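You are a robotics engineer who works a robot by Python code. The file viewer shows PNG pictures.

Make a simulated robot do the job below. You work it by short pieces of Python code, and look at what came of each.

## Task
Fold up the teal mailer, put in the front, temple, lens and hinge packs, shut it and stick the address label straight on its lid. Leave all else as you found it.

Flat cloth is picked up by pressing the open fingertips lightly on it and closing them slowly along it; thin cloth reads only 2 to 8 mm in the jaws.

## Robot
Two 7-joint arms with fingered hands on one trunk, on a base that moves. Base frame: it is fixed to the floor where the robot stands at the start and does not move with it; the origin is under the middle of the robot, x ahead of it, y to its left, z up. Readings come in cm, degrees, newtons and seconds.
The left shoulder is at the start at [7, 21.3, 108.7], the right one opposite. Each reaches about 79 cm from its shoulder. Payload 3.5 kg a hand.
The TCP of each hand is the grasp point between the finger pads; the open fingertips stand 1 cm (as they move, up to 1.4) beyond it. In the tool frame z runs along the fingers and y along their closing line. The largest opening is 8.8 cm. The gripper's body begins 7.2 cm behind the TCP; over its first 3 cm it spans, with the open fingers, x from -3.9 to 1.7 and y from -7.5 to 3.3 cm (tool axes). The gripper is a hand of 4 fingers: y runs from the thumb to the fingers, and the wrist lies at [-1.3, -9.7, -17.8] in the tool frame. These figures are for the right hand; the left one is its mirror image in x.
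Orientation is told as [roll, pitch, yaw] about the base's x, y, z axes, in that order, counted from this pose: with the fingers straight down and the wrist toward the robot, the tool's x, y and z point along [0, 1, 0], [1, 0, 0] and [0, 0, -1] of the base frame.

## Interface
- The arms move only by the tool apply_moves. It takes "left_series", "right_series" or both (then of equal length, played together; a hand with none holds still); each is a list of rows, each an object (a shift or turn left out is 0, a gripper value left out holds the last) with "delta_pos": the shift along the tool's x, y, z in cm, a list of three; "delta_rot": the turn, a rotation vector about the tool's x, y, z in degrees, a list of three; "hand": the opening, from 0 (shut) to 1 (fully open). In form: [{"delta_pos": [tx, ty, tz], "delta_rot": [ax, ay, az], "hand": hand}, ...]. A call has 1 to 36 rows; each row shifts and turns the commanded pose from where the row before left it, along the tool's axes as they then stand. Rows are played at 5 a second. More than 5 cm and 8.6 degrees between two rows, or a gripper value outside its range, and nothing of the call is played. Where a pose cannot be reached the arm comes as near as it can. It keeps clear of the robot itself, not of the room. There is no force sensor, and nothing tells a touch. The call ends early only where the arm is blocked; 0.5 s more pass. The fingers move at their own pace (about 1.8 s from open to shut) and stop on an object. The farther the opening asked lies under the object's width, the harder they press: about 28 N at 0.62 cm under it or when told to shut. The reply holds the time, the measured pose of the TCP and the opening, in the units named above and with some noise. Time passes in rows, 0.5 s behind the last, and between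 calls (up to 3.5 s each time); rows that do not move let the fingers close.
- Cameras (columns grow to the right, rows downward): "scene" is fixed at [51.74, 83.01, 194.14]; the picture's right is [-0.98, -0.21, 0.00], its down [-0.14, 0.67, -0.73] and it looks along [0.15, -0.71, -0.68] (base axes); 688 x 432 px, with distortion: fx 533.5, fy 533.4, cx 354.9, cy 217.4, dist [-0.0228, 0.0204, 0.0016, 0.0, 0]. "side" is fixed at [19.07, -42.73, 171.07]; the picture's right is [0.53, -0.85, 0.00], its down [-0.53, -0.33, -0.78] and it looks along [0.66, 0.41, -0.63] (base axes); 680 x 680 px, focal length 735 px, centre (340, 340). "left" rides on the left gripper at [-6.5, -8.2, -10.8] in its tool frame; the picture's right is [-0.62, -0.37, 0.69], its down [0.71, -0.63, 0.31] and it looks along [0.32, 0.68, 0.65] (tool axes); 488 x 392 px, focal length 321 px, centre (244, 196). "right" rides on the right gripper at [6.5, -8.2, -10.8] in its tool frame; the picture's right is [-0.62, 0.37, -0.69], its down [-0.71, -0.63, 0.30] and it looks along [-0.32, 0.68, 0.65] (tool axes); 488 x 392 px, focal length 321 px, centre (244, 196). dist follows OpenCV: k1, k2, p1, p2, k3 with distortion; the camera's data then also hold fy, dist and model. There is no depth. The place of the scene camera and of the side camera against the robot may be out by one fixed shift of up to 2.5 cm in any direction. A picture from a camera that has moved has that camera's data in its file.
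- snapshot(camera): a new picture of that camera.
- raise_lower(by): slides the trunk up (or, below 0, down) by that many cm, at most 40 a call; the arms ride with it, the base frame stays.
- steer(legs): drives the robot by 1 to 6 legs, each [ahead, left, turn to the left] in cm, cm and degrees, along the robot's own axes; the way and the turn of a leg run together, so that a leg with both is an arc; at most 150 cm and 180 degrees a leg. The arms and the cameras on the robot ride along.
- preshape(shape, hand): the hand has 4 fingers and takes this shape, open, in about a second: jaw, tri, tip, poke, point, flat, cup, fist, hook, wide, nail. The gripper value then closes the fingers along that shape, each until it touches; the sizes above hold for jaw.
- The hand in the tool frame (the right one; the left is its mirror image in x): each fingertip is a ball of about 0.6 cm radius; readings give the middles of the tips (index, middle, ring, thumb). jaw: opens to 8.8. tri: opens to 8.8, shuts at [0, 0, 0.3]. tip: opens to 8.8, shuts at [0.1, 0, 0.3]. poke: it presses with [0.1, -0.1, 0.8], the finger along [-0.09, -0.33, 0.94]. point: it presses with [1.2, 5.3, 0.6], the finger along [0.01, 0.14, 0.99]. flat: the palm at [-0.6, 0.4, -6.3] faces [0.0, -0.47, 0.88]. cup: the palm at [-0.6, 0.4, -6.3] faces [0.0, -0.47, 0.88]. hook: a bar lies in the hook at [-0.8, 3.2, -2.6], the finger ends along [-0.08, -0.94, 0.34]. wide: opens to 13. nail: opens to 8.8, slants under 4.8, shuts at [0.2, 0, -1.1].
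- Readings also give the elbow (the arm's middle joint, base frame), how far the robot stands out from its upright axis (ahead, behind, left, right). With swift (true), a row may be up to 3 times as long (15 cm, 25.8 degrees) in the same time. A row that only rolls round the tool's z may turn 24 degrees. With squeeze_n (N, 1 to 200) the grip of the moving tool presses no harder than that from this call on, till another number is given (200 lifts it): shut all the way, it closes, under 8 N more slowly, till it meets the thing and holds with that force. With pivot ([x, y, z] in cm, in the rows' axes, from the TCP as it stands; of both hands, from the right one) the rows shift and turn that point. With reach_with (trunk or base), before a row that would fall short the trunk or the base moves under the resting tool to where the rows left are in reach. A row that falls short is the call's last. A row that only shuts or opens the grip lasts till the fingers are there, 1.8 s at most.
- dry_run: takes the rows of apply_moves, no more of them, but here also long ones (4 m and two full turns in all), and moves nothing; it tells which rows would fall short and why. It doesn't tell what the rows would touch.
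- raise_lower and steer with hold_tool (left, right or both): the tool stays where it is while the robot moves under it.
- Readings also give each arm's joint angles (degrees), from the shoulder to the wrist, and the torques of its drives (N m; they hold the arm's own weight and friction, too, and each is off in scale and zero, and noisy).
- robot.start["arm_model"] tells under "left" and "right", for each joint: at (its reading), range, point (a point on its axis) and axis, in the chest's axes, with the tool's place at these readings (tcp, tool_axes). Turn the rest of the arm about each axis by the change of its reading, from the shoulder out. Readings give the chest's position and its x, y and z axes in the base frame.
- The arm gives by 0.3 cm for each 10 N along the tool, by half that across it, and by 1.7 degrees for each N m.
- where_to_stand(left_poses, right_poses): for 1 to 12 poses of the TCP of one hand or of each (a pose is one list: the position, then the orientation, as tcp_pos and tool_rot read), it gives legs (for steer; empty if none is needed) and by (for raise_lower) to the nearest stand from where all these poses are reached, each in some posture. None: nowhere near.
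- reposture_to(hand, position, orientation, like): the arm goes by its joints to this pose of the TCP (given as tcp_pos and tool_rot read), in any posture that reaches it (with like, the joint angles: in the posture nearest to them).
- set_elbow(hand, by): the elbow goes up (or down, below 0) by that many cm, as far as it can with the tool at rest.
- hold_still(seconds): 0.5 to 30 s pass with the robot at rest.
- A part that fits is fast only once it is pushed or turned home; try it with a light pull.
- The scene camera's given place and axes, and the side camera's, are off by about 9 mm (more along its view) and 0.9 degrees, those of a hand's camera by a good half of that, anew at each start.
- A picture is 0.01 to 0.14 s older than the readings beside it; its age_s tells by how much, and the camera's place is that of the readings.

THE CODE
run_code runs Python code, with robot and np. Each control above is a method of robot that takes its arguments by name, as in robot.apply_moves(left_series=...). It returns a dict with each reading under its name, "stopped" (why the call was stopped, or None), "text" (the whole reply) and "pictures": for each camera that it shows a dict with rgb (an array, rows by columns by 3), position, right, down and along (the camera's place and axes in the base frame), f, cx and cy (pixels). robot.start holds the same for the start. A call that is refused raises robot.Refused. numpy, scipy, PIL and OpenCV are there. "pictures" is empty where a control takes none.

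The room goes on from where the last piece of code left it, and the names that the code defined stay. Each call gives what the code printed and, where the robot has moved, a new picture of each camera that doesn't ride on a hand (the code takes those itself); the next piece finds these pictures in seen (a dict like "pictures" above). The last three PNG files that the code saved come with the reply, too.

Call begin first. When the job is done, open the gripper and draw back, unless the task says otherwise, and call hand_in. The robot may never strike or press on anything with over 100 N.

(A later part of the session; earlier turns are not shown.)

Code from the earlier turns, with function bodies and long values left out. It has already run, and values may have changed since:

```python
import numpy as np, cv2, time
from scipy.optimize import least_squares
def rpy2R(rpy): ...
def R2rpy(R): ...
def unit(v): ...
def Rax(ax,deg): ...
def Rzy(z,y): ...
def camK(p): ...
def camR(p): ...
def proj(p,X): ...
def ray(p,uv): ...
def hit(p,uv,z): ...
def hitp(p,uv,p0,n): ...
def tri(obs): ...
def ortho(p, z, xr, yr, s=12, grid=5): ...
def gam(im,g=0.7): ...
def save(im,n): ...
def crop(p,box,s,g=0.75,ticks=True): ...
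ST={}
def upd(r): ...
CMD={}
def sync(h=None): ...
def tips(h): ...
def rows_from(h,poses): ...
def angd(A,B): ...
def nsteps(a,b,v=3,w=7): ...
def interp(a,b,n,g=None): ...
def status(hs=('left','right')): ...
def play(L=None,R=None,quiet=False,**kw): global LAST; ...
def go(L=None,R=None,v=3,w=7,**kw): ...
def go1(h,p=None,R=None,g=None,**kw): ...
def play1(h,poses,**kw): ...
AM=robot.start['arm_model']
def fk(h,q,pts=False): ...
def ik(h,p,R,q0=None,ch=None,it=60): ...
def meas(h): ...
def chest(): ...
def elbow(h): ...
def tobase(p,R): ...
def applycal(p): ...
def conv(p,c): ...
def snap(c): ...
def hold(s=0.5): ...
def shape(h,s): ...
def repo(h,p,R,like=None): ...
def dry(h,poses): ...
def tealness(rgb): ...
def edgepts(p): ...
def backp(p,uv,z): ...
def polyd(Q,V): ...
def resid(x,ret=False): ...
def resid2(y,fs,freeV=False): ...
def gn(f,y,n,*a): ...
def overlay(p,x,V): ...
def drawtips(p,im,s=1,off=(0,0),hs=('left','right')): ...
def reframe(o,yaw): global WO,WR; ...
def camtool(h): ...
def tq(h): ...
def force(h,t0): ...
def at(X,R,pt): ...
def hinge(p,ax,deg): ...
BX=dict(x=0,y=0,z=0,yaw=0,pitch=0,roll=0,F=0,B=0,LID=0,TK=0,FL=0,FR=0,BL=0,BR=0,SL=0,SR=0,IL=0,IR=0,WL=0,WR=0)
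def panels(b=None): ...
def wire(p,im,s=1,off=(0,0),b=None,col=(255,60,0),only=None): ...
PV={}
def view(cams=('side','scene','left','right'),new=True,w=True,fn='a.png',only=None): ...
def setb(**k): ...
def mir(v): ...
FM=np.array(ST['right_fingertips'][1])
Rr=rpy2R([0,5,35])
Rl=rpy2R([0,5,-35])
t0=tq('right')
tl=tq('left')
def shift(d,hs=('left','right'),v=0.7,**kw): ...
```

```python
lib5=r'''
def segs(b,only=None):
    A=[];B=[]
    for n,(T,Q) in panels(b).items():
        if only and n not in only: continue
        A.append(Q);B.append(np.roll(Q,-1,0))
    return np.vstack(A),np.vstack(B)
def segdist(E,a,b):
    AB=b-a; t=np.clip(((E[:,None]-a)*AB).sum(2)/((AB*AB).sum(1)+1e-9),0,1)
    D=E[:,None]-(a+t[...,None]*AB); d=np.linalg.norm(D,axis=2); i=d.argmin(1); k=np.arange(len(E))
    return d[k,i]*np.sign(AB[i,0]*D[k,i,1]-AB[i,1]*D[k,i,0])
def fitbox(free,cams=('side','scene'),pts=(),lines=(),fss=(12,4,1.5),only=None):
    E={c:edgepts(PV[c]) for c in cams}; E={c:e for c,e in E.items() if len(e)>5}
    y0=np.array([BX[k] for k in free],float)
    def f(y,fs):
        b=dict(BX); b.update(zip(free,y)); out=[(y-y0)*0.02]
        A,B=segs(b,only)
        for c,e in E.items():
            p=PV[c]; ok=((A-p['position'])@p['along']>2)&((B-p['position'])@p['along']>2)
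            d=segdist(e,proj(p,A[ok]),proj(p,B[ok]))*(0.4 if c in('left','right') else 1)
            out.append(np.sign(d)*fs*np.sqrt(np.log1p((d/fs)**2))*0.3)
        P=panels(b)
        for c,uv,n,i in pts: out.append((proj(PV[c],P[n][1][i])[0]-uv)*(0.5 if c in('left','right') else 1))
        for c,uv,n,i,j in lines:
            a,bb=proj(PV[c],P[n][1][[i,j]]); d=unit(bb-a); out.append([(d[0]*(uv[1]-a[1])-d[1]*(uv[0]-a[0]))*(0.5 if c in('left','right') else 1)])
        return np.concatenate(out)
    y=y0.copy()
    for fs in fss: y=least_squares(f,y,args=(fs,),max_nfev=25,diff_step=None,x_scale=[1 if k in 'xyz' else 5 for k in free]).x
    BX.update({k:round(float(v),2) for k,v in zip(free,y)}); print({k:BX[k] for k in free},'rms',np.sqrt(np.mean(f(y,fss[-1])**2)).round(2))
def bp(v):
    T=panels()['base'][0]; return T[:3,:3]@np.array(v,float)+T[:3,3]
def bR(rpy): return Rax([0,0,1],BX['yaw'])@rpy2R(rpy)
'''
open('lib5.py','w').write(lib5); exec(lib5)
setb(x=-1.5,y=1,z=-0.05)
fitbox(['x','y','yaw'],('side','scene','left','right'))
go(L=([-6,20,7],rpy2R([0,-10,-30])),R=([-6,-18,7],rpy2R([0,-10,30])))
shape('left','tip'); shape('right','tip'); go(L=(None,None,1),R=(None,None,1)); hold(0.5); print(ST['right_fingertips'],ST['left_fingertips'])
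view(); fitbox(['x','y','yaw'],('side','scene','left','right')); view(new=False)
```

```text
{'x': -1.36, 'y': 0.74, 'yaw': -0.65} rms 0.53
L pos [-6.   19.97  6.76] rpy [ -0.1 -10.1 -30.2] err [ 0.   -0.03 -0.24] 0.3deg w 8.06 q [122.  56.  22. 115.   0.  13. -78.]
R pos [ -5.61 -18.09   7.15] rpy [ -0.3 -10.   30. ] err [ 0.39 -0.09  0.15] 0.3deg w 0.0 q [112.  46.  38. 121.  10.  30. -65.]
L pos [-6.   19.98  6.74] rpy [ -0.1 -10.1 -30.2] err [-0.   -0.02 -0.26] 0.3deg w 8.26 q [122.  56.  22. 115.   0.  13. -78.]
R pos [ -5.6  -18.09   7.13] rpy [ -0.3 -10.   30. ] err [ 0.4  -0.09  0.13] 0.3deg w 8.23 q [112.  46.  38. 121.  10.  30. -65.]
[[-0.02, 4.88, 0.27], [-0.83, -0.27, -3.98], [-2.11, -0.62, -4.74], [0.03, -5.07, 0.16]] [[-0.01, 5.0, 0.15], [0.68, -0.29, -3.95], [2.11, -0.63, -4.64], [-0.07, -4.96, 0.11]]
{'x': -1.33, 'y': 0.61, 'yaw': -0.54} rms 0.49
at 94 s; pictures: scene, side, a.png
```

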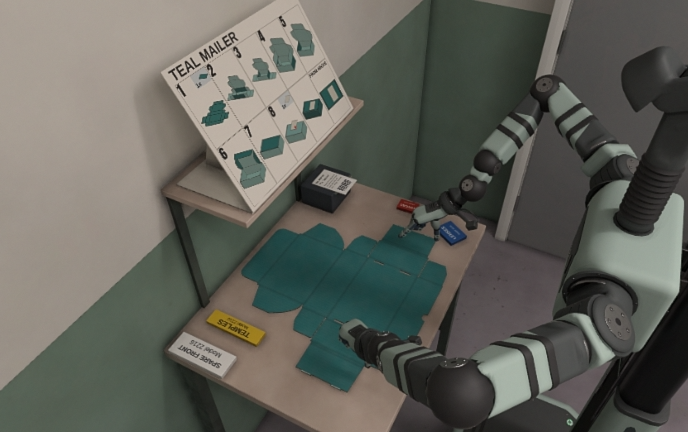

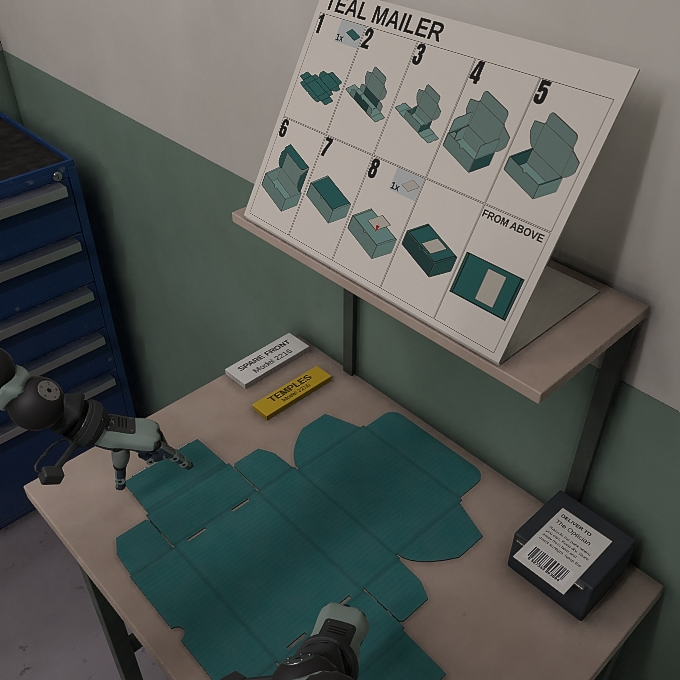

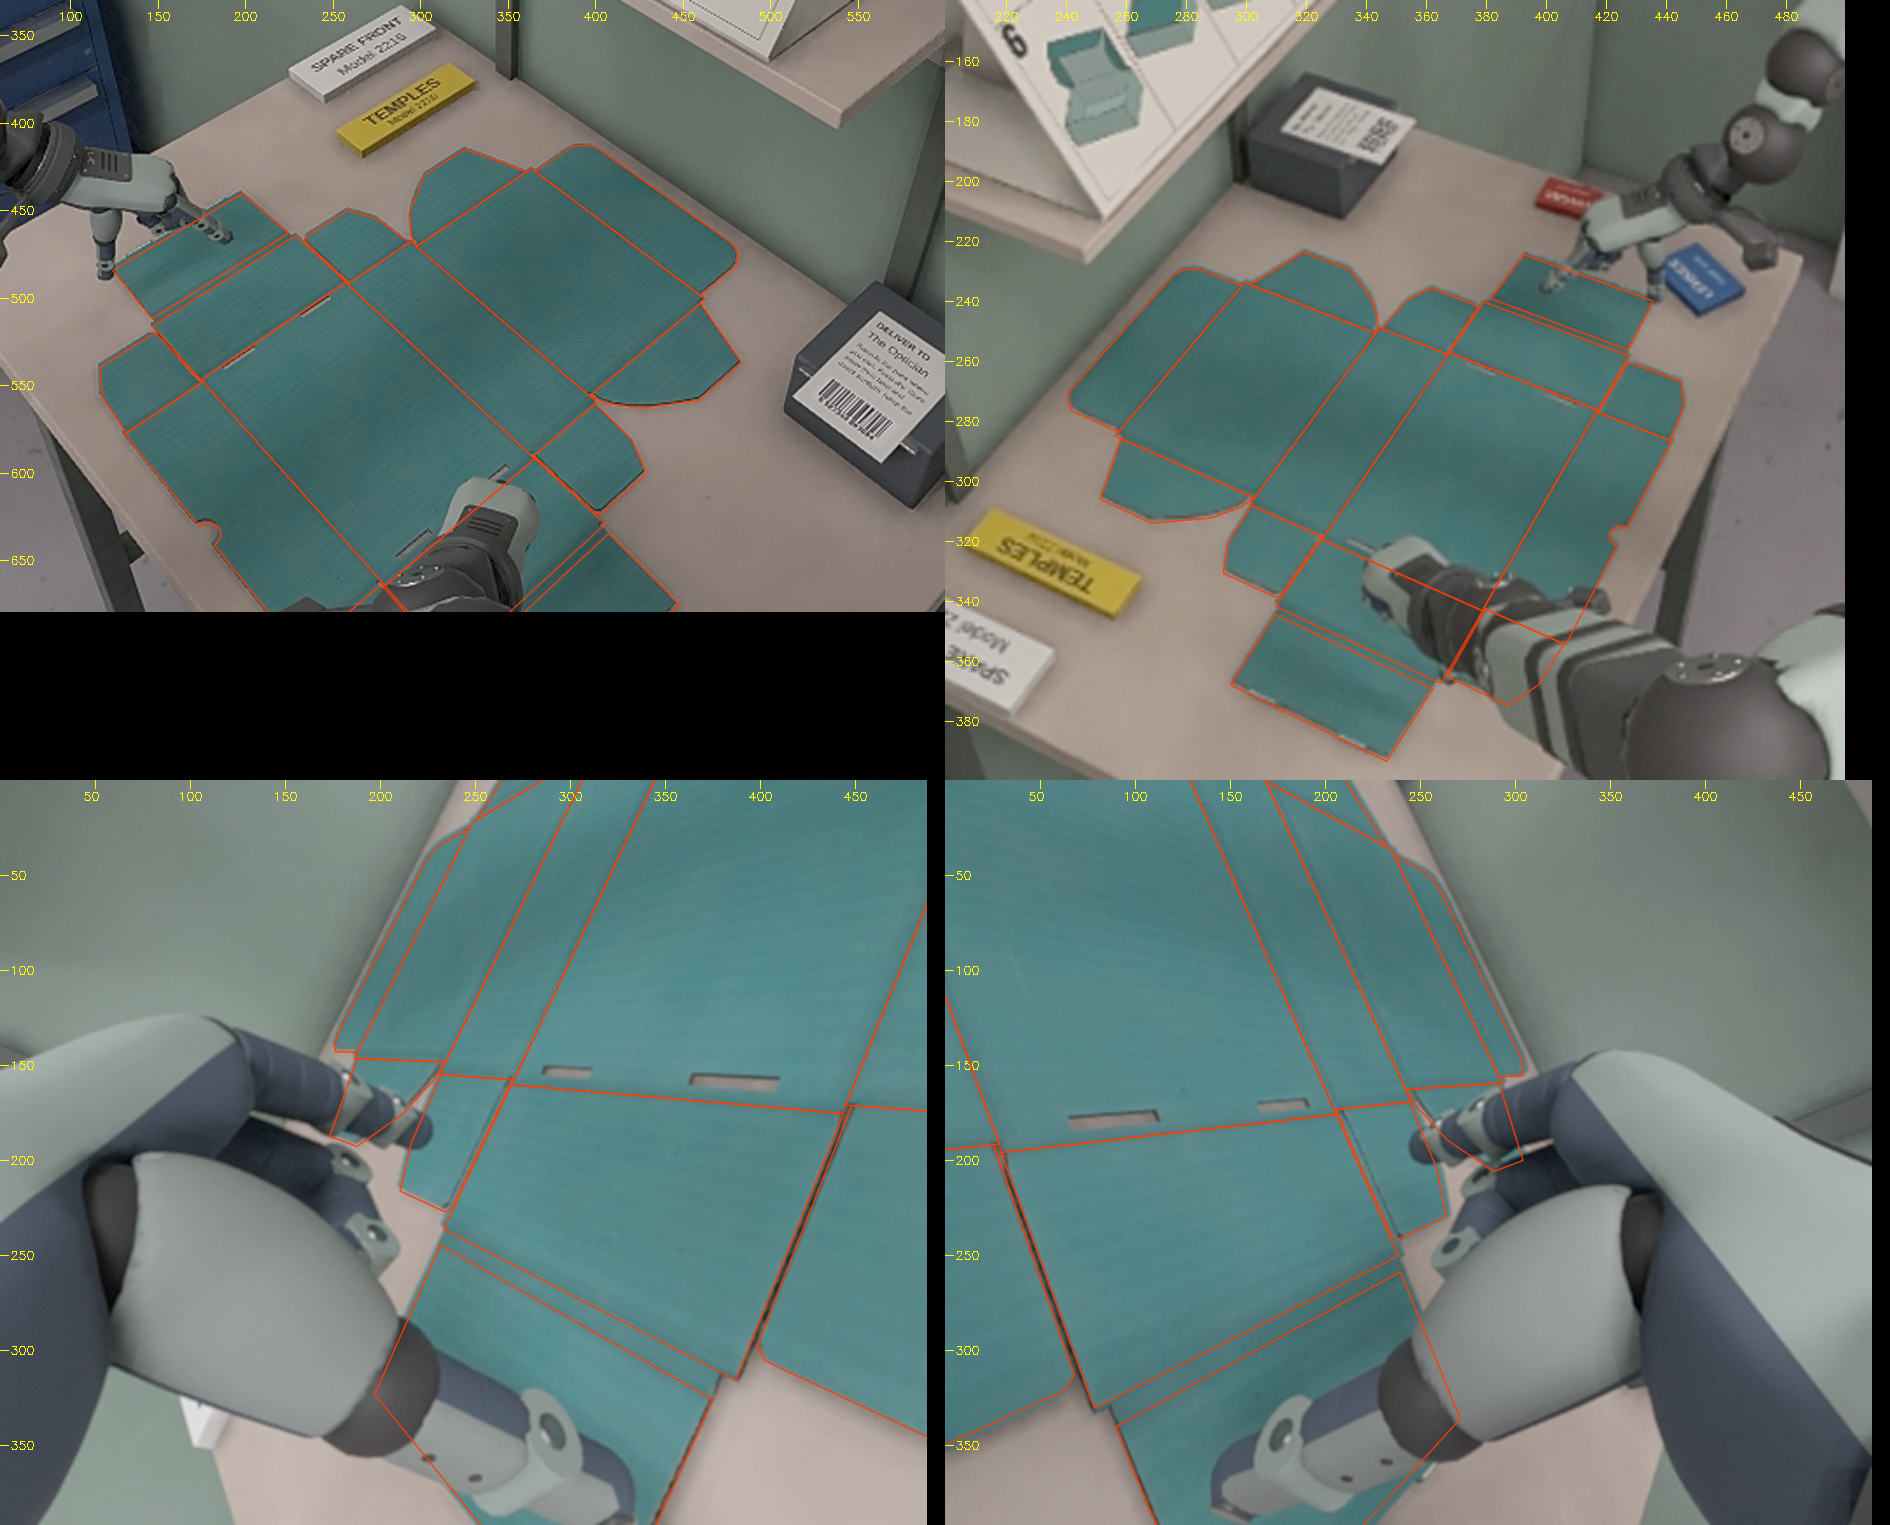

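```python
THl=np.array([-0.07,-4.96,0.11]); THr=np.array([0.03,-5.07,0.16])
Rl=rpy2R([0,-12,-25]); Rr=rpy2R([0,-12,25])
def both(Xl,Xr,**kw): return go(L=(at(Xl,Rl,THl),Rl),R=(at(Xr,Rr,THr),Rr),**kw)
both([7.6,22.5,3],[7.0,-22.5,3],quiet=True)
both([7.6,22.5,1],[7.0,-22.5,1],quiet=True); t0=tq('right'); tl=tq('left')
for z in [0.4,0.15]:
    both([7.6,22.5,z],[7.0,-22.5,z],quiet=True); print(z,force('left',tl),force('right',t0),tips('left')[3],tips('right')[3])
both([3.6,24,0.2],[3.0,-21,0.2],v=0.6); print(force('left',tl),force('right',t0),tips('left')[3],tips('right')[3])
setb(x=-4.3,y=1.5); view(); fitbox(['x','y','yaw'],('side','scene')); view(new=False)
```

```text
0.4 [-3.44  0.49  2.92] [-1.42 -0.44  1.39] [ 7.69 22.29  0.25] [  7.11 -22.34   0.38]
0.15 [-5.26  1.06  5.8 ] [-4.98 -1.55  7.3 ] [ 7.63 22.35  0.2 ] [  7.04 -22.37   0.18]
L pos [ 8.19 21.9   1.32] rpy [  0.2 -12.  -25.1] err [ 0.18 -0.12 -0.02] 0.2deg w 7.76 q [ 98.  38.  32.  75.  -7.   0. -66.]
R pos [  7.75 -18.97   1.52] rpy [  0. -12.  25.] err [ 0.27 -0.02  0.11] 0.0deg w 7.87 q [ 96.  32.  42.  84.   3.  15. -62.]
[-7.17  2.8   7.92] [-2.79 -3.05  6.78] [ 3.61 23.81  0.3 ] [  3.76 -20.61   0.39]
{'x': -4.08, 'y': 1.21, 'yaw': 0.2} rms 0.57
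at 104 s; pictures: scene, side, a.png
```

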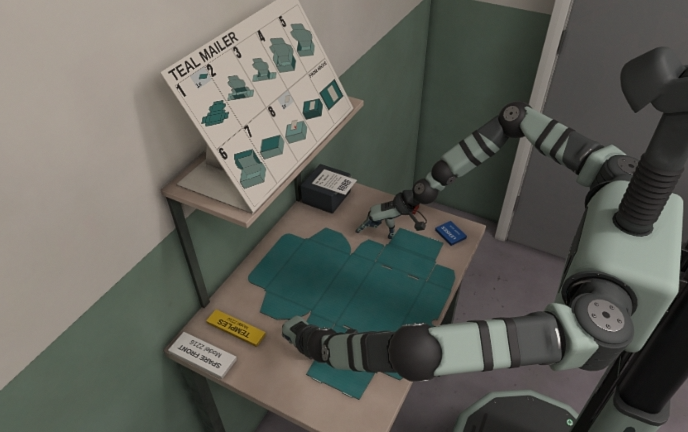

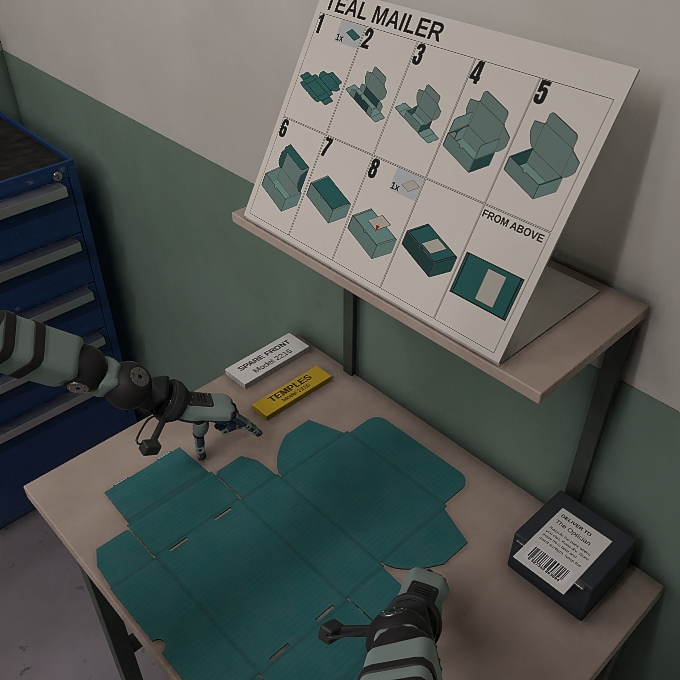

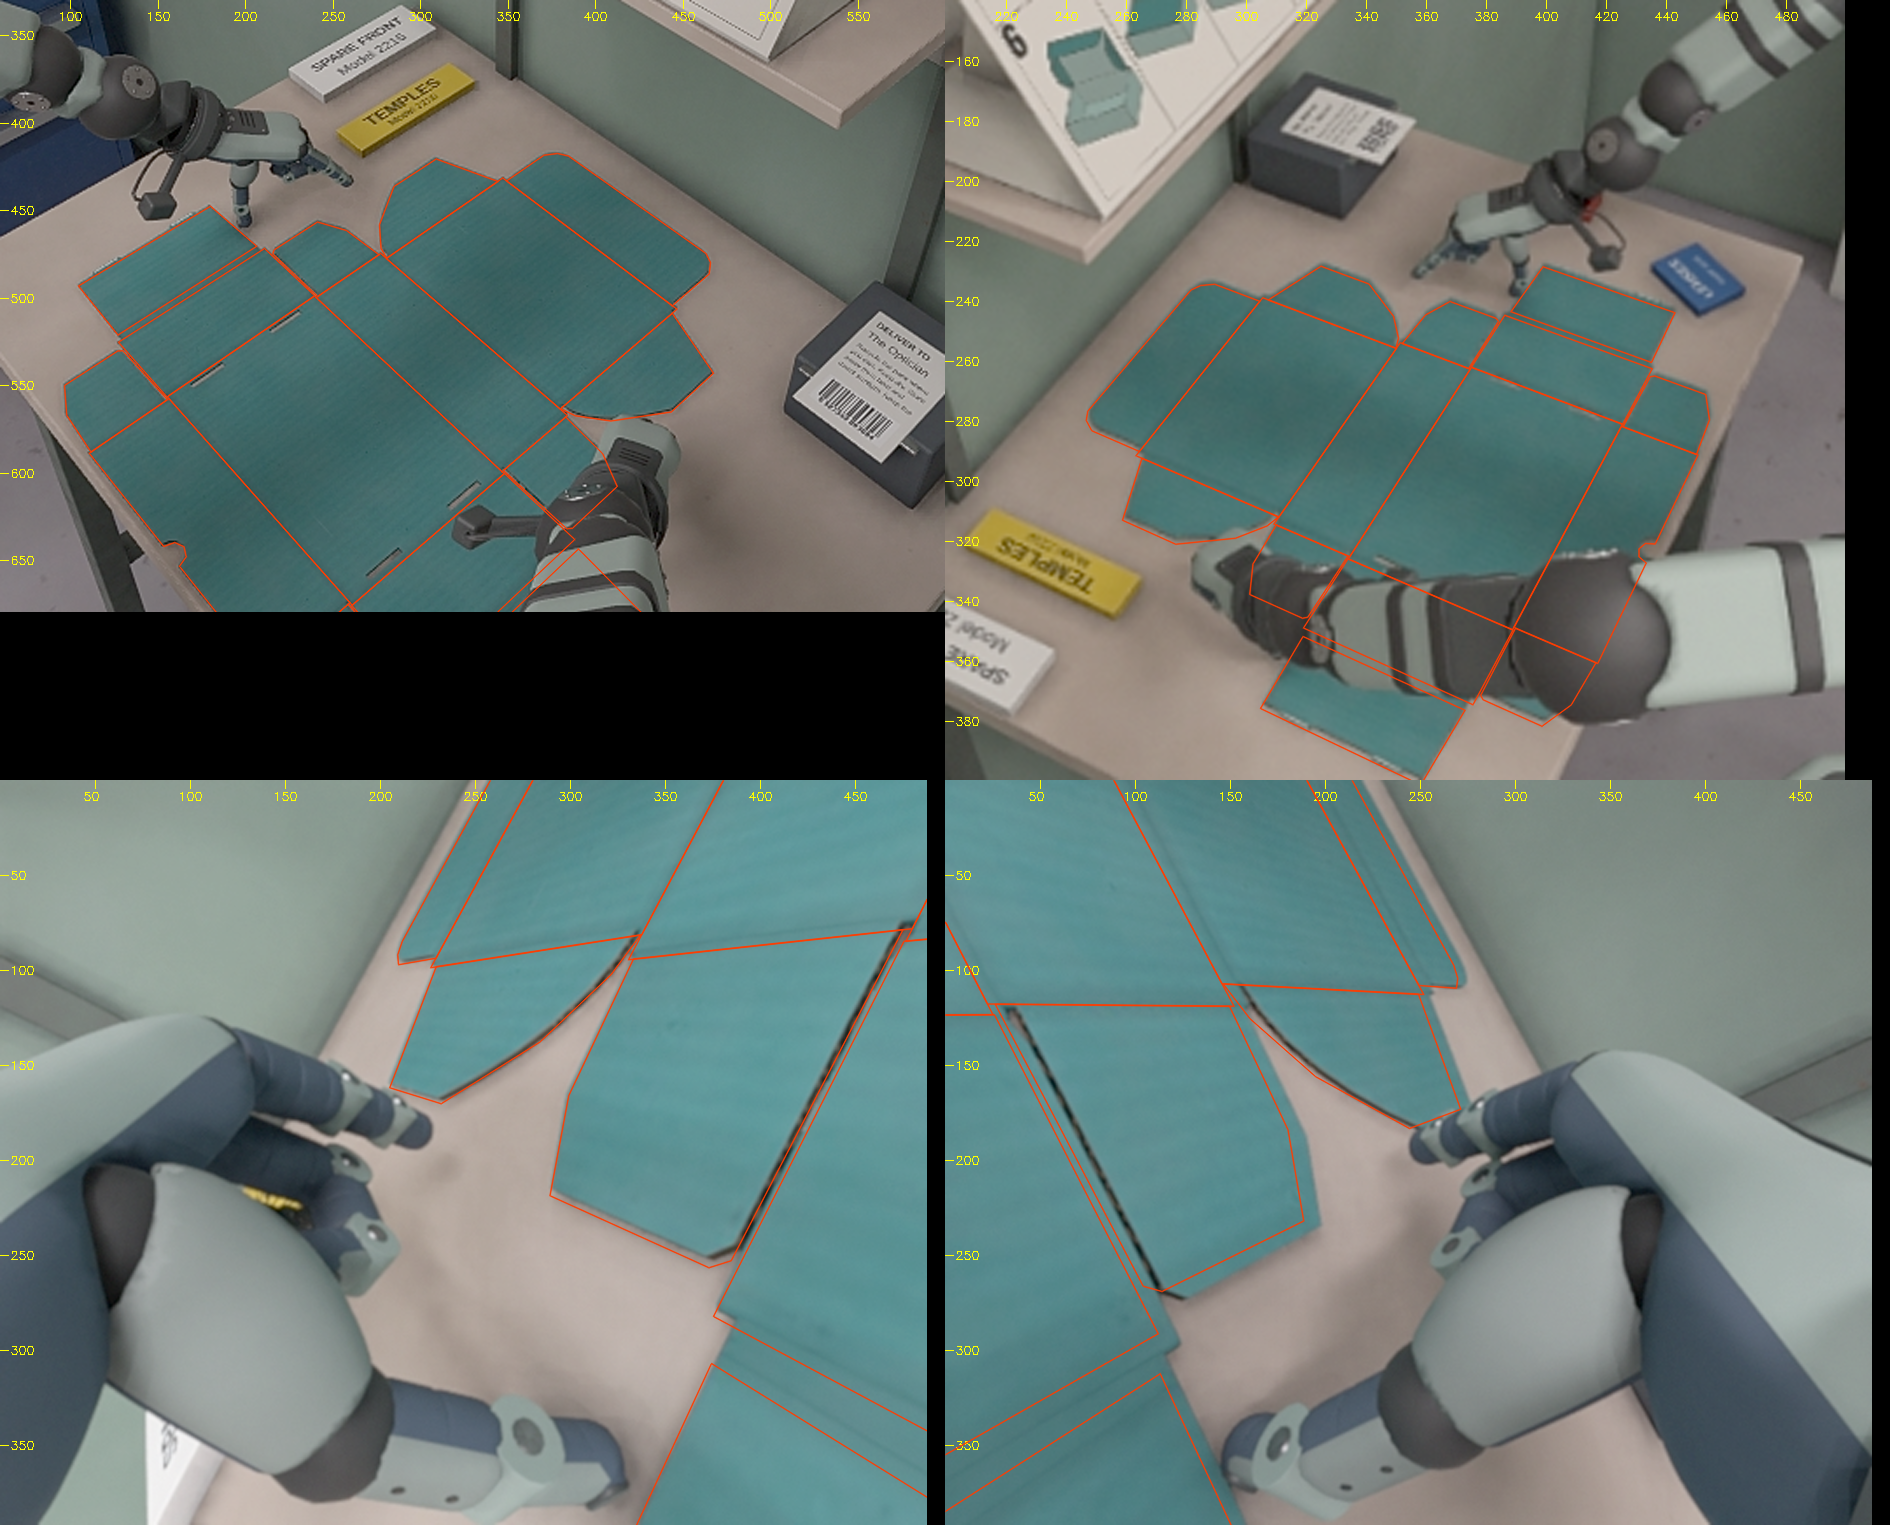

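```python
both([-1.7,26.0,0.3],[-2.1,-19.3,0.3],v=0.7); print(force('left',tl),force('right',t0),tips('left')[3],tips('right')[3])
shift([1,0,0.3]); shift([0,0,10],v=3)
r=upd(robot.steer(legs=[[-7,5,-1.3]])); sync(); status(); print(chest()[0])
setb(x=-9.3,y=2.3); view(); fitbox(['x','y','yaw'],('side','scene')); view(new=False)
```

```text
L pos [ 2.88 24.04  1.47] rpy [  0.3 -12.  -25.1] err [0.17 0.02 0.03] 0.3deg w 7.38 q [103.  47.  29.  89.  -9.   5. -73.]
R pos [  2.48 -17.26   1.46] rpy [ -0.1 -12.   25. ] err [ 0.1  -0.02 -0.05] 0.1deg w 7.65 q [ 99.  34.  40.  98.   3.  26. -62.]
[-2.36  3.92  8.36] [-2.03 -5.02  7.66] [-1.15 25.75  0.42] [ -1.59 -19.04   0.52]
L pos [ 3.79 23.8   1.64] rpy [  0.2 -12.  -25.1] err [ 0.08 -0.22 -0.1 ] 0.2deg w 7.74 q [103.  46.  29.  86.  -8.   4. -72.]
R pos [  3.59 -17.     1.69] rpy [  0. -12.  25.] err [ 0.21  0.24 -0.12] 0.0deg w 8.34 q [ 99.  33.  41.  96.   4.  24. -62.]
L pos [ 3.72 23.94 11.82] rpy [  0.3 -12.1 -25.1] err [ 0.01 -0.08  0.08] 0.3deg w 7.7 q [121.  50.  28.  96.   4.   0. -69.]
R pos [  3.53 -17.22  11.82] rpy [ -0.  -12.1  25. ] err [0.15 0.02 0.01] 0.1deg w 8.79 q [113.  38.  45. 104.  18.  20. -55.]
L pos [-2.36 27.43 11.84] rpy [ -0.1 -12.  -26.3] err [0. 0. 0.] 0.0deg w 7.7 q [121.  50.  28.  96.   4.  -0. -69.]
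R pos [ -3.68 -13.75  11.68] rpy [  0.1 -11.9  23.9] err [0. 0. 0.] 0.0deg w 8.79 q [113.  38.  45. 104.  17.  20. -55.]
[-61.71   0.13  36.42]
{'x': -9.06, 'y': 2.02, 'yaw': -0.36} rms 0.54
at 116 s; pictures: scene, side, a.png
```

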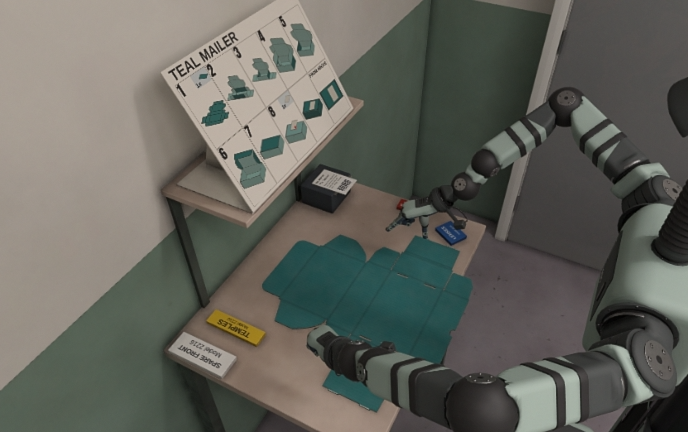

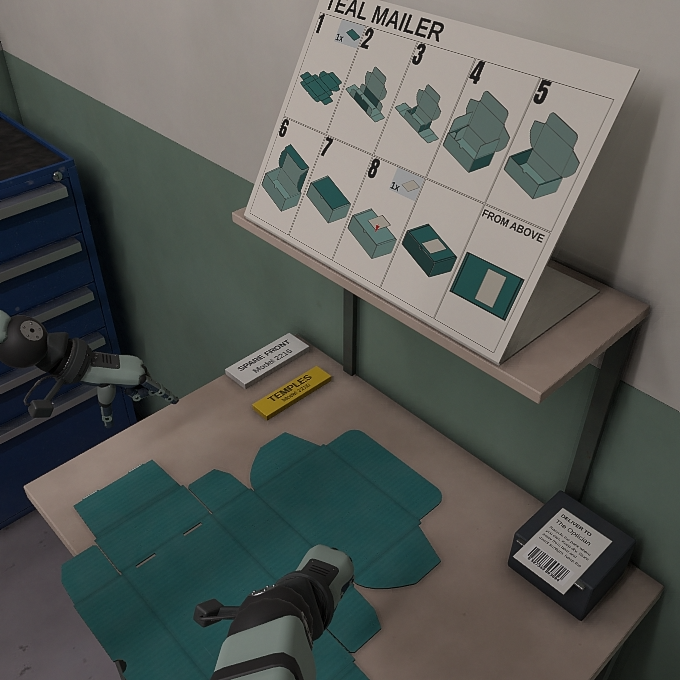

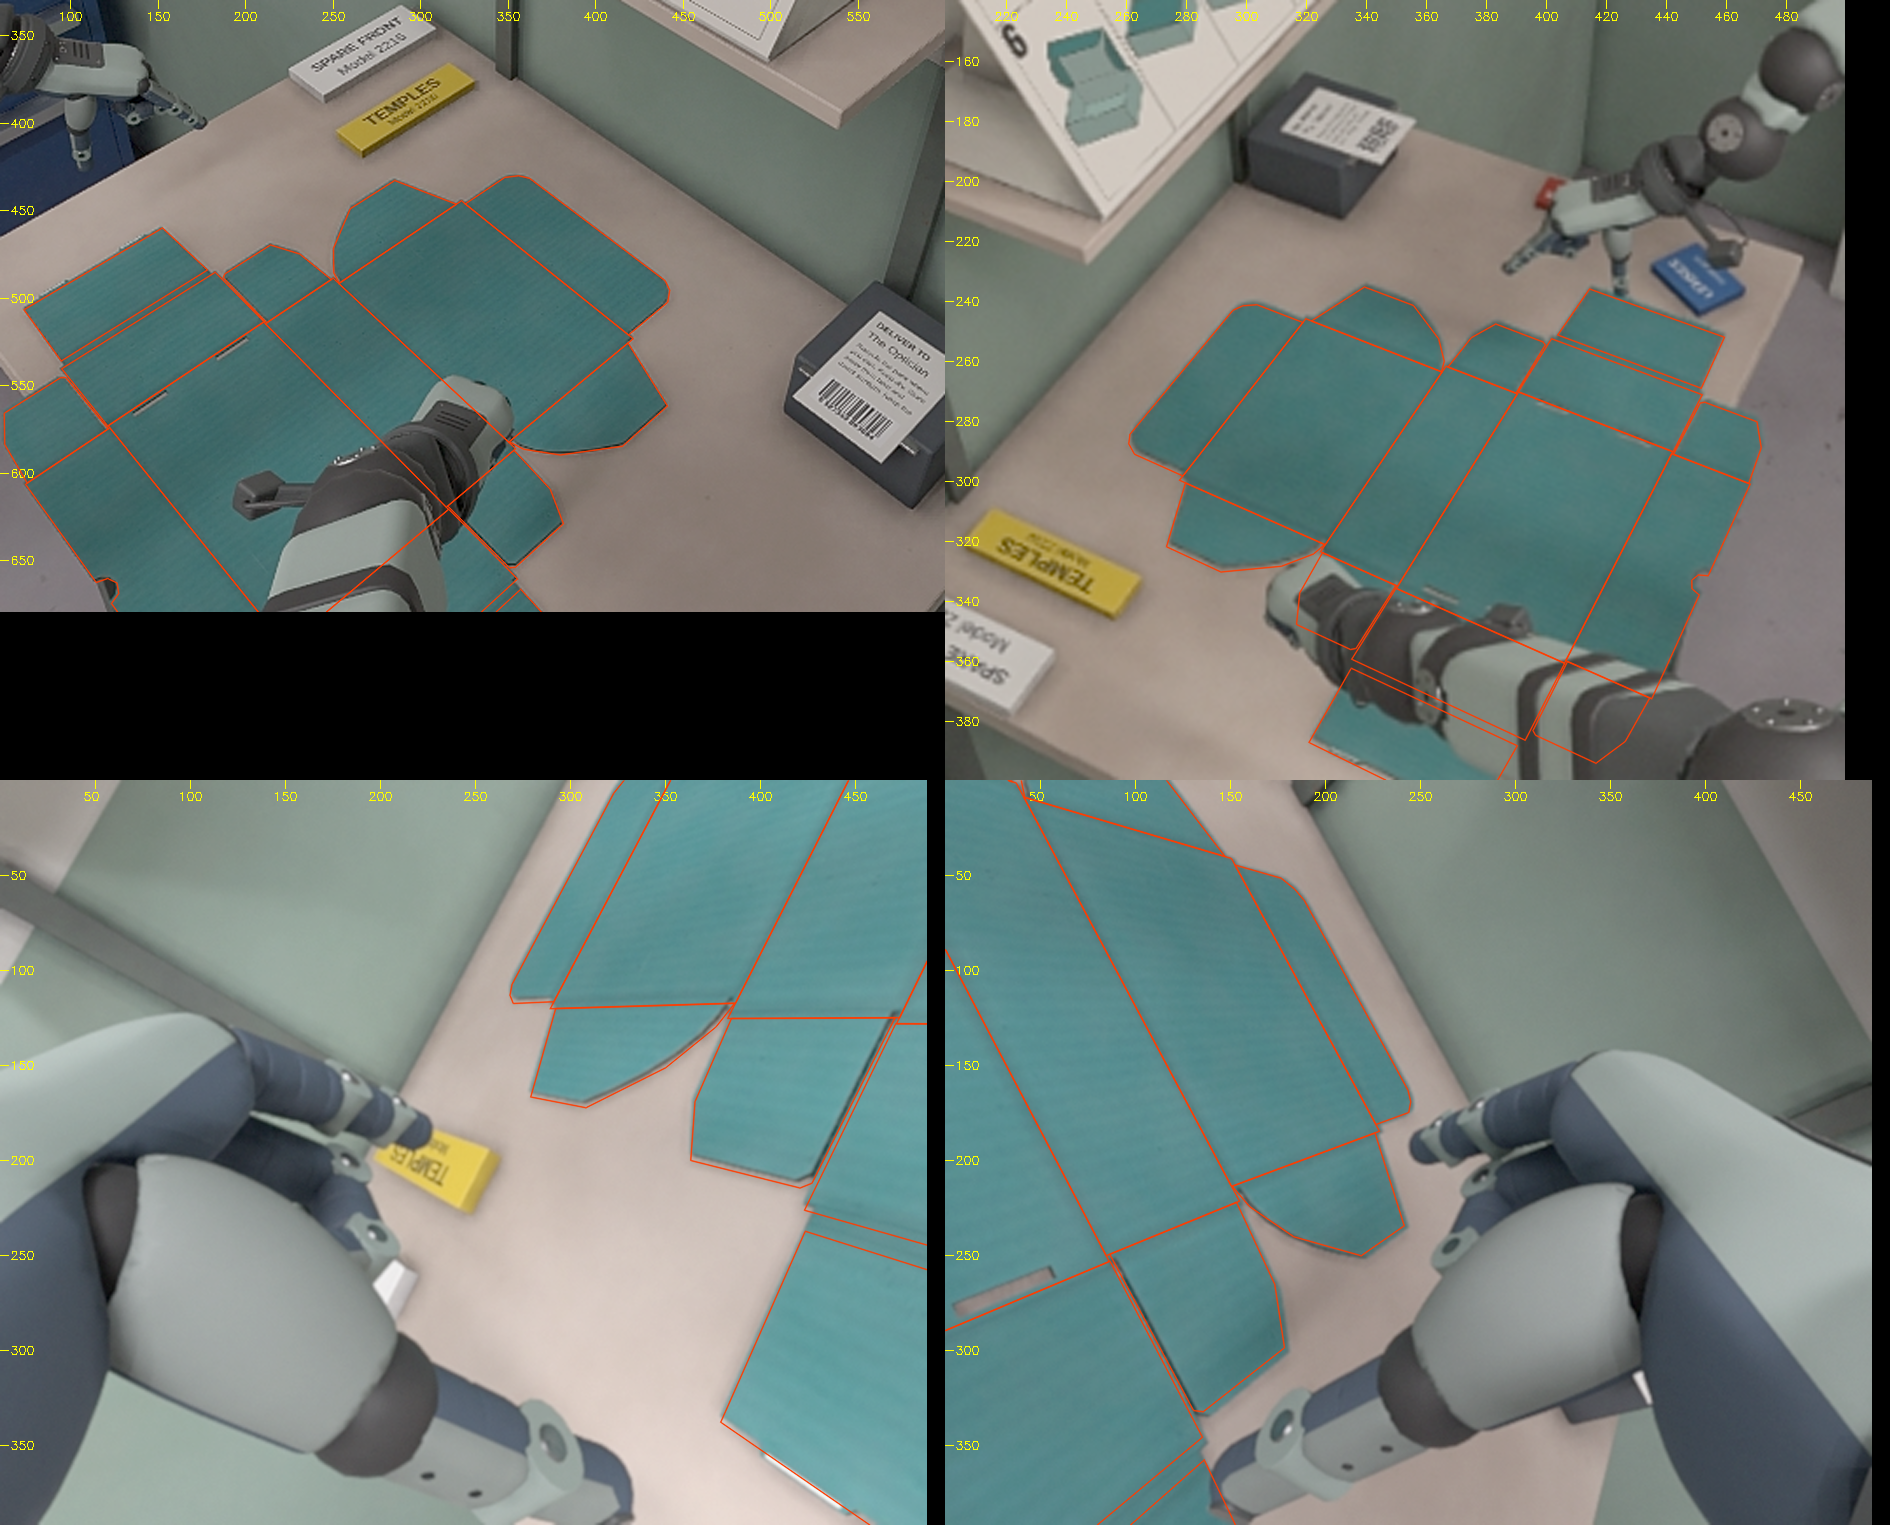

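```python
shape('left','nail')
Rr=bR([0,0,80]); Rl=bR([0,-20,0])
go(L=(bp([-13,10,9]),bR([0,-10,0]),0.5),R=(bp([3,-4.5,4]),Rr,0.9)); hold(0.5)
TN=np.array(ST['left_fingertips'][3]); print(ST['left_fingertips'],ST['right_fingertips'])
go1('right',bp([3,-4.5,1.4]),quiet=True); t0=tq('right')
go1('right',bp([3,-4.5,0.45]),v=0.4); print(force('right',t0),tips('right')[:,2])
go1('left',at(bp([-16.6,6.5,4]),Rl,TN),Rl,quiet=True)
go1('left',at(bp([-16.6,6.5,-1.1]),Rl,TN),Rl,v=1.5); print(tips('left'))
view()
```

```text
L pos [-22.13  11.9    8.95] rpy [  0.1 -10.1  -0.5] err [-0.13 -0.2   0.12] 0.2deg w 4.38 q [120.  -4.  39. 142.  71.  50.  55.]
R pos [-6.23 -2.46  3.74] rpy [-0.3  0.  79.3] err [-0.14  0.04 -0.09] 0.5deg w 7.94 q [101.  12.  40.  72.   5. -27. -87.]
[[-0.09, 2.83, -1.04], [0.68, -0.29, -3.95], [2.13, -0.58, -4.74], [0.01, -2.79, -1.14]] [[0.01, 4.56, 0.32], [-0.67, -0.27, -3.93], [-2.11, -0.62, -4.74], [0.03, -4.53, 0.24]]
R pos [-5.87 -2.46  0.73] rpy [-0.5 -0.1 79.5] err [0.21 0.04 0.45] 0.5deg w 7.95 q [ 96.  11.  38.  67.   3. -27. -88.]
[-3.47 -2.36 11.81] [0.55 4.67 5.49 0.48]
L pos [-22.73  10.69   2.79] rpy [ -0.  -13.9  -0.4] err [-0.12  2.09  4.18] 6.1deg w 4.38 q [104. -23.  26. 133.  84.  56.  83.]
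[[-20.24  10.58   4.48]
 [-23.96  11.37   6.55]
 [-24.42  12.83   7.25]
 [-25.71  10.72   3.23]]
at 128 s; pictures: scene, side, a.png
```

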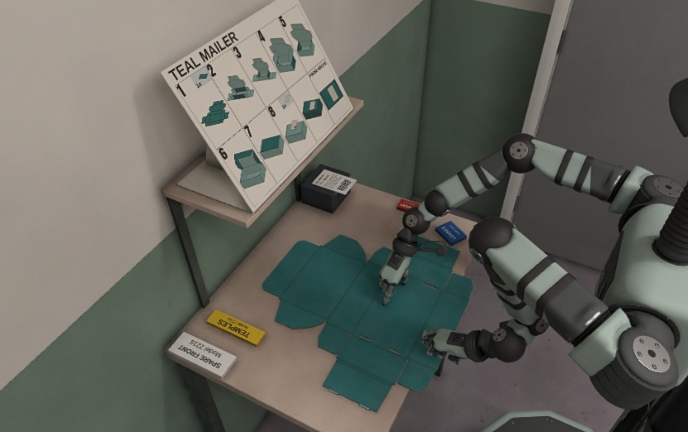

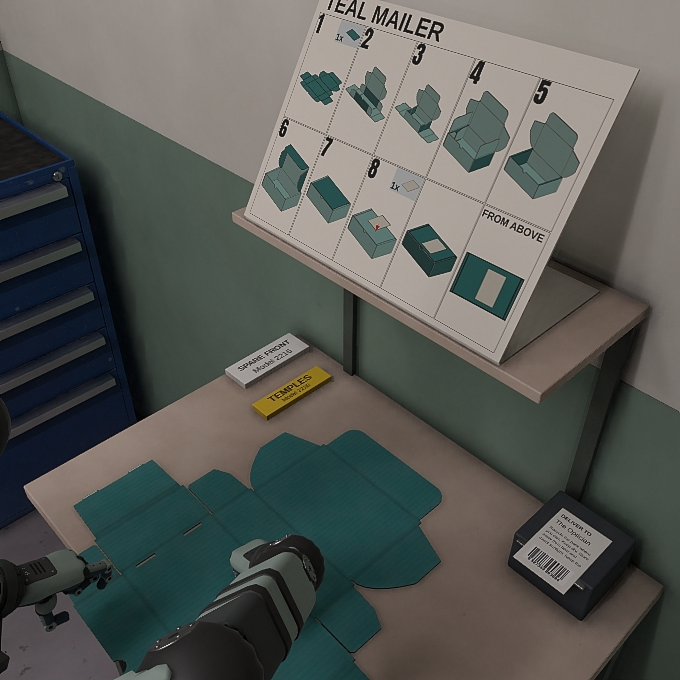

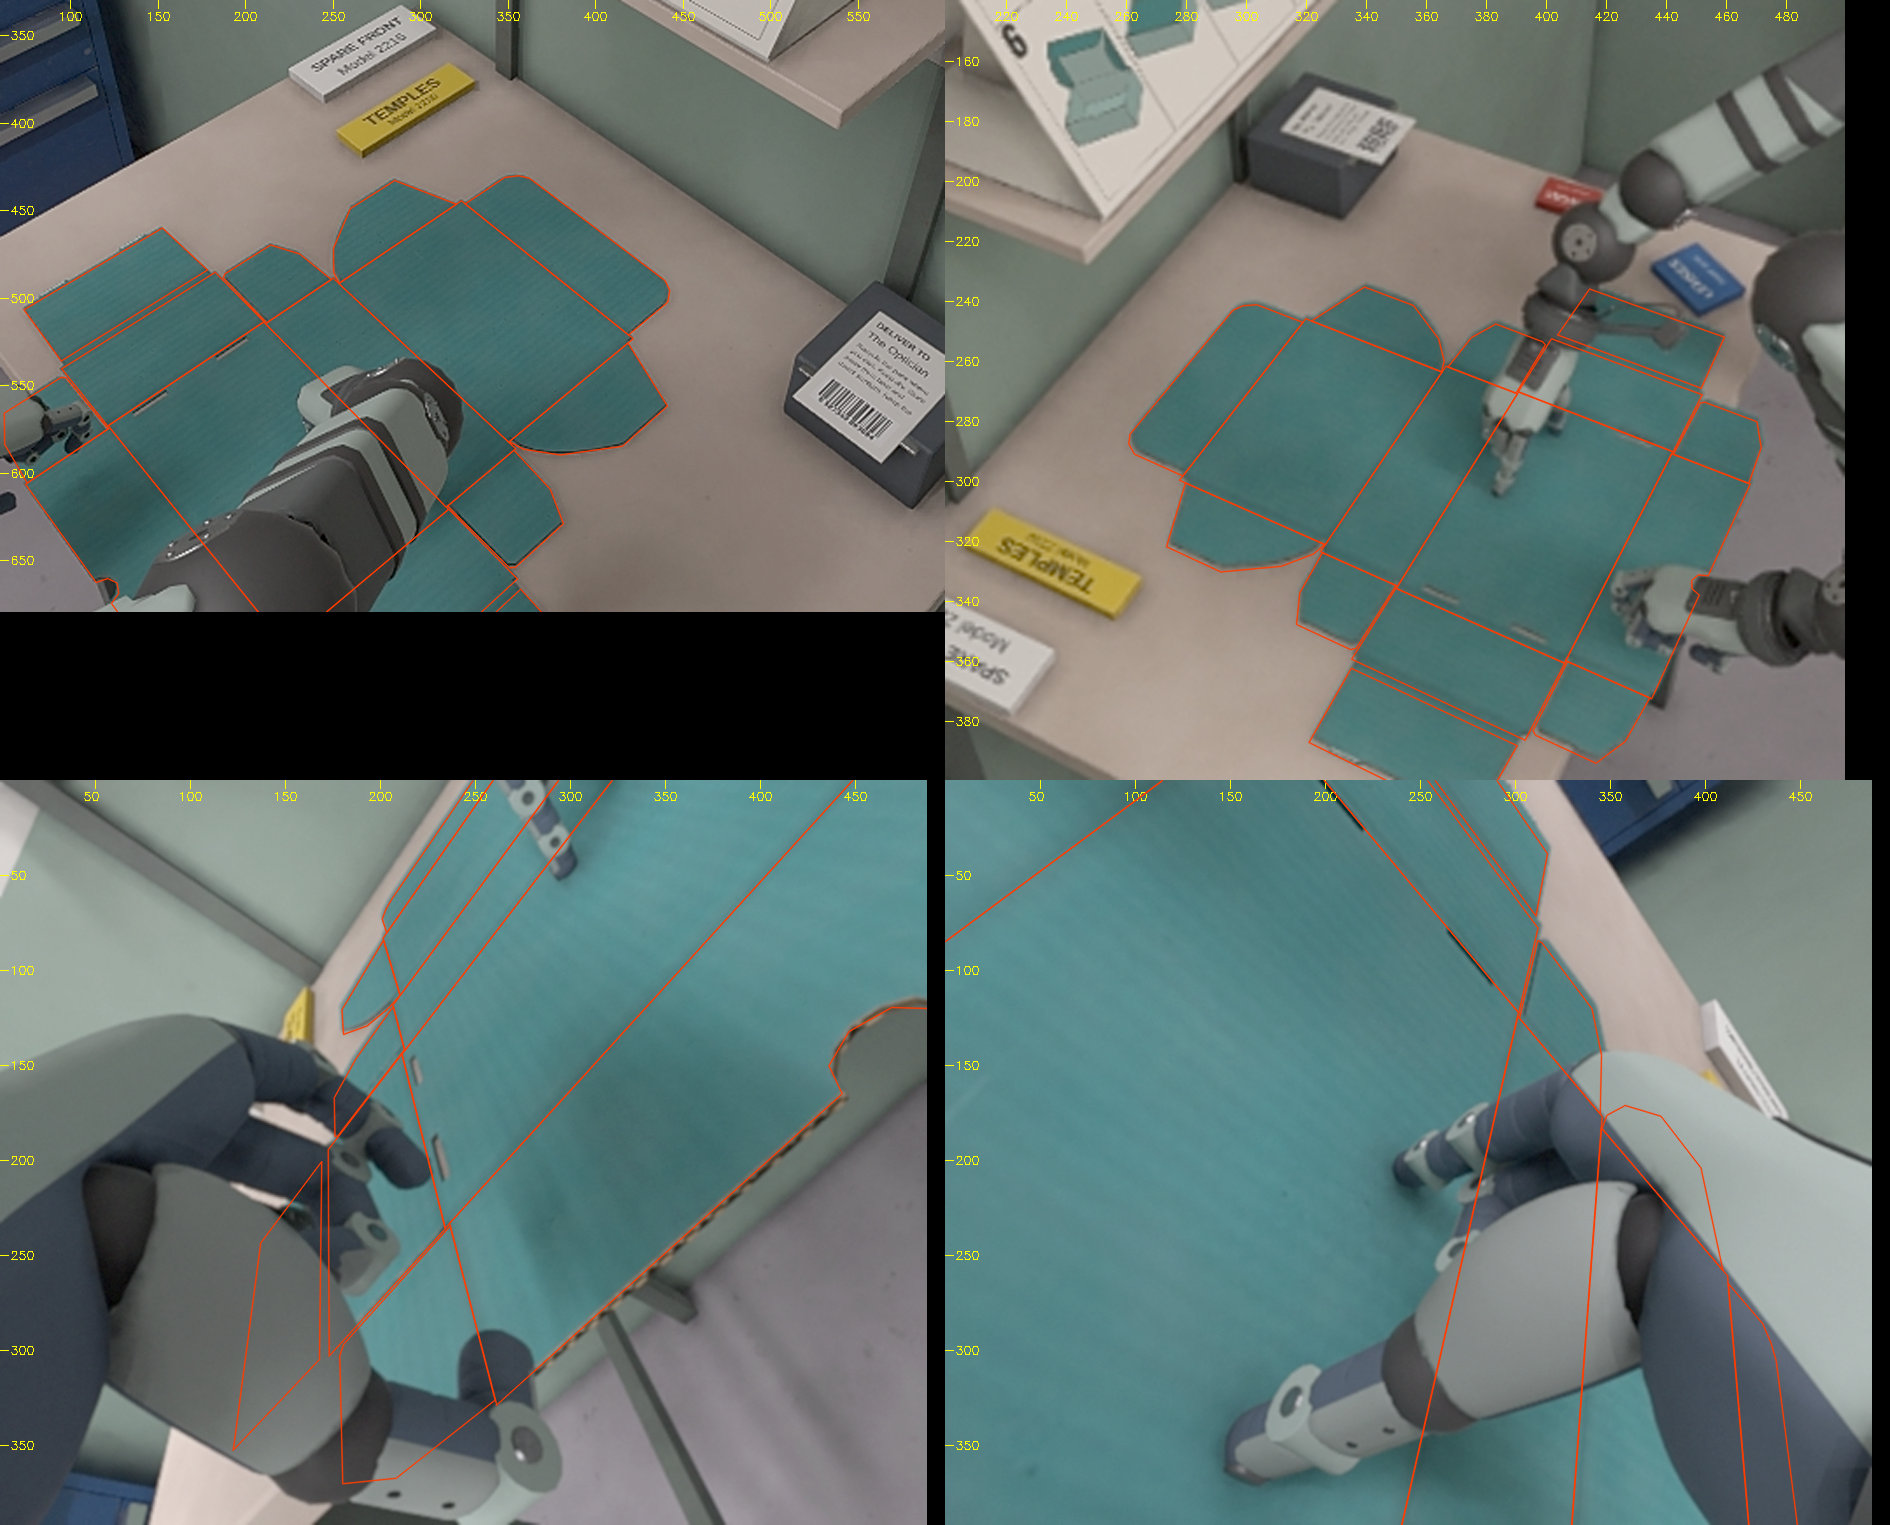

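```python
print([ (k,v) for k,v in LAST.items() if k not in robot.start or k=='stopped']); print(LAST['text'][-500:])
lib6=r'''
def _rod(a,t):
    c,s=np.cos(t),np.sin(t); x,y,z=a; C=1-c
    return np.array([[c+x*x*C,x*y*C-z*s,x*z*C+y*s],[y*x*C+z*s,c+y*y*C,y*z*C-x*s],[z*x*C-y*s,z*y*C+x*s,c+z*z*C]])
_AX={h:np.array([unit(a) for a in AM[h]['axis']]) for h in AM}; _PT={h:np.array(AM[h]['point']) for h in AM}
def fk(h,q,pts=False):
    m=AM[h]; R=np.eye(3); t=np.zeros(3); P=np.zeros((7,3));A=np.zeros((7,3)); d=np.radians(np.array(q)-m['at'])
    for i in range(7):
        ax=_AX[h][i]; pt=_PT[h][i]; P[i]=R@pt+t; A[i]=R@ax
        R=R@_rod(ax,d[i]); t=P[i]-R@pt
    p=R@np.array(m['tcp'])+t; Rt=R@np.array(m['tool_axes']).T
    return (p,Rt,P,A) if pts else (p,Rt)
def mkch(x,y,z,yaw=0): return np.array([x,y,z],float),Rax([0,0,1],yaw)
QN=np.array([115,30,42,105,25,10,-45.])
def chk(h,poses,ch=None,q0=None,verbose=False):
    q=np.array(ST[h+'_joint angles']) if q0 is None else q0; worst=1e9
    for p,R,*_ in poses:
        q,e,a,m,P=ik(h,p,R,q,ch,it=35)
        sc=m if (e<0.15 and a<0.5) else -(e+a)
        if verbose: print(' ',h[0],np.array(p).round(1),'q',q.round(0),'score %.1f'%sc,'elbow',P[3].round(0),'wrist',P[5].round(0))
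        worst=min(worst,sc)
    return worst
def search(PL,PR,xs,ys,zs,yaws=(0,),top=8):
    res=[]
    for x in xs:
        for y in ys:
            for z in zs:
                for yw in yaws:
                    ch=mkch(x,y,z,yw); a=chk('left',PL,ch,QN) if PL else 99; b=chk('right',PR,ch,QN) if PR else 99
                    res.append((round(min(a,b),1),round(a,1),round(b,1),x,y,z,yw))
    res.sort(reverse=True)
    for r in res[:top]: print([float(v) for v in r])
def stand(x,y,z=None,yaw=0,hold_tool=None):
    c,C=chest(); kw={'hold_tool':hold_tool} if hold_tool else {}
    keep=['left','right'] if hold_tool=='both' else [hold_tool]
    if z is not None and z-c[2]>0.5:
        r=upd(robot.raise_lower(by=float(z-c[2]),**kw))
        if r['stopped']: print(r['stopped'])
    y0=np.degrees(np.arctan2(C[1,0],C[0,0])); d=Rax([0,0,1],-y0)@(np.array([x,y,c[2]])-c); legs=[]
    if np.hypot(d[0],d[1])>0.7: legs.append([float(d[0]),float(d[1]),0])
    if abs(yaw-y0)>1: legs.append([0,0,float(yaw-y0)])
    if legs:
        r=upd(robot.steer(legs=legs,**kw))
        if r['stopped']: print(r['stopped'])
    if z is not None and z-c[2]<-0.5:
        r=upd(robot.raise_lower(by=float(z-c[2]),**kw))
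        if r['stopped']: print(r['stopped'])
    sync(); print('chest',chest()[0]); status()
'''
open('lib6.py','w').write(lib6); exec(lib6)
def farc(th,r,y=6.5,off=0.75):
    t=np.radians(th); return bp([-7.45-r*np.cos(t)-off*np.sin(t),y,-0.12+r*np.sin(t)-off*np.cos(t)])
t=time.time()
PL=[(at(X,Rl,TN),Rl) for X in [bp([-16.6,6.5,-1.1]),farc(60,6),farc(120,6)]]
PR=[(bp([3,-4.5,0.45]),bR([0,0,60]))]
search(PL,PR,[-62,-66,-70,-74],[-6,0,6],[25,32,40],[0,-15]); print(time.time()-t)
```

```text
[('stopped', None), ('left hand out of reach, approached as far as the arm can', "row 4 (row 4: the arm would meet the robot's body; short by 1.0 cm and 0.0 degrees)"), ("left joints allow a turn about the tool's z of", [10.0, 0.0])]
9], [0.0, -4.35, 0.25]]
right_joint angles: [95.5, 11.3, 40.2, 67.0, 4.5, -27.3, -89.6]
right_joint torques: [12.23, 0.97, 1.63, -1.55, 0.48, 0.21, -0.08]
right_elbow: [35.48, -19.65, 119.41]
left joints allow a turn about the tool's z of: [10.0, 0.0]
trunk travel left (down, up): [-75.1, 8.9]
robot x, y, heading: [6.95, 14.13, -14.8]
stands out: [60.3, 26.5, 28.2, 32.8]
chest position: [7.19, 13.85, 118.8]
chest axes: [[0.9665, -0.2566, -0.0021], [0.2566, 0.9665, 0.0003], [0.002, -0.0008, 1.0]]
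[30.4, 33.5, 30.4, -70.0, 6.0, 40.0, 0.0]
[30.3, 30.7, 30.3, -66.0, 0.0, 40.0, 0.0]
[29.0, 29.0, 37.7, -66.0, 6.0, 40.0, 0.0]
[23.4, 23.4, 35.1, -62.0, 0.0, 40.0, 0.0]
[21.8, 37.2, 21.8, -70.0, 0.0, 40.0, 0.0]
[21.7, 26.2, 21.7, -66.0, -6.0, 40.0, 0.0]
[20.7, 23.6, 20.7, -74.0, 0.0, 25.0, 0.0]
[20.2, 20.2, 42.4, -62.0, 6.0, 40.0, 0.0]
5.489893913269043
at 128 s; pictures: none, as the robot has not moved
```

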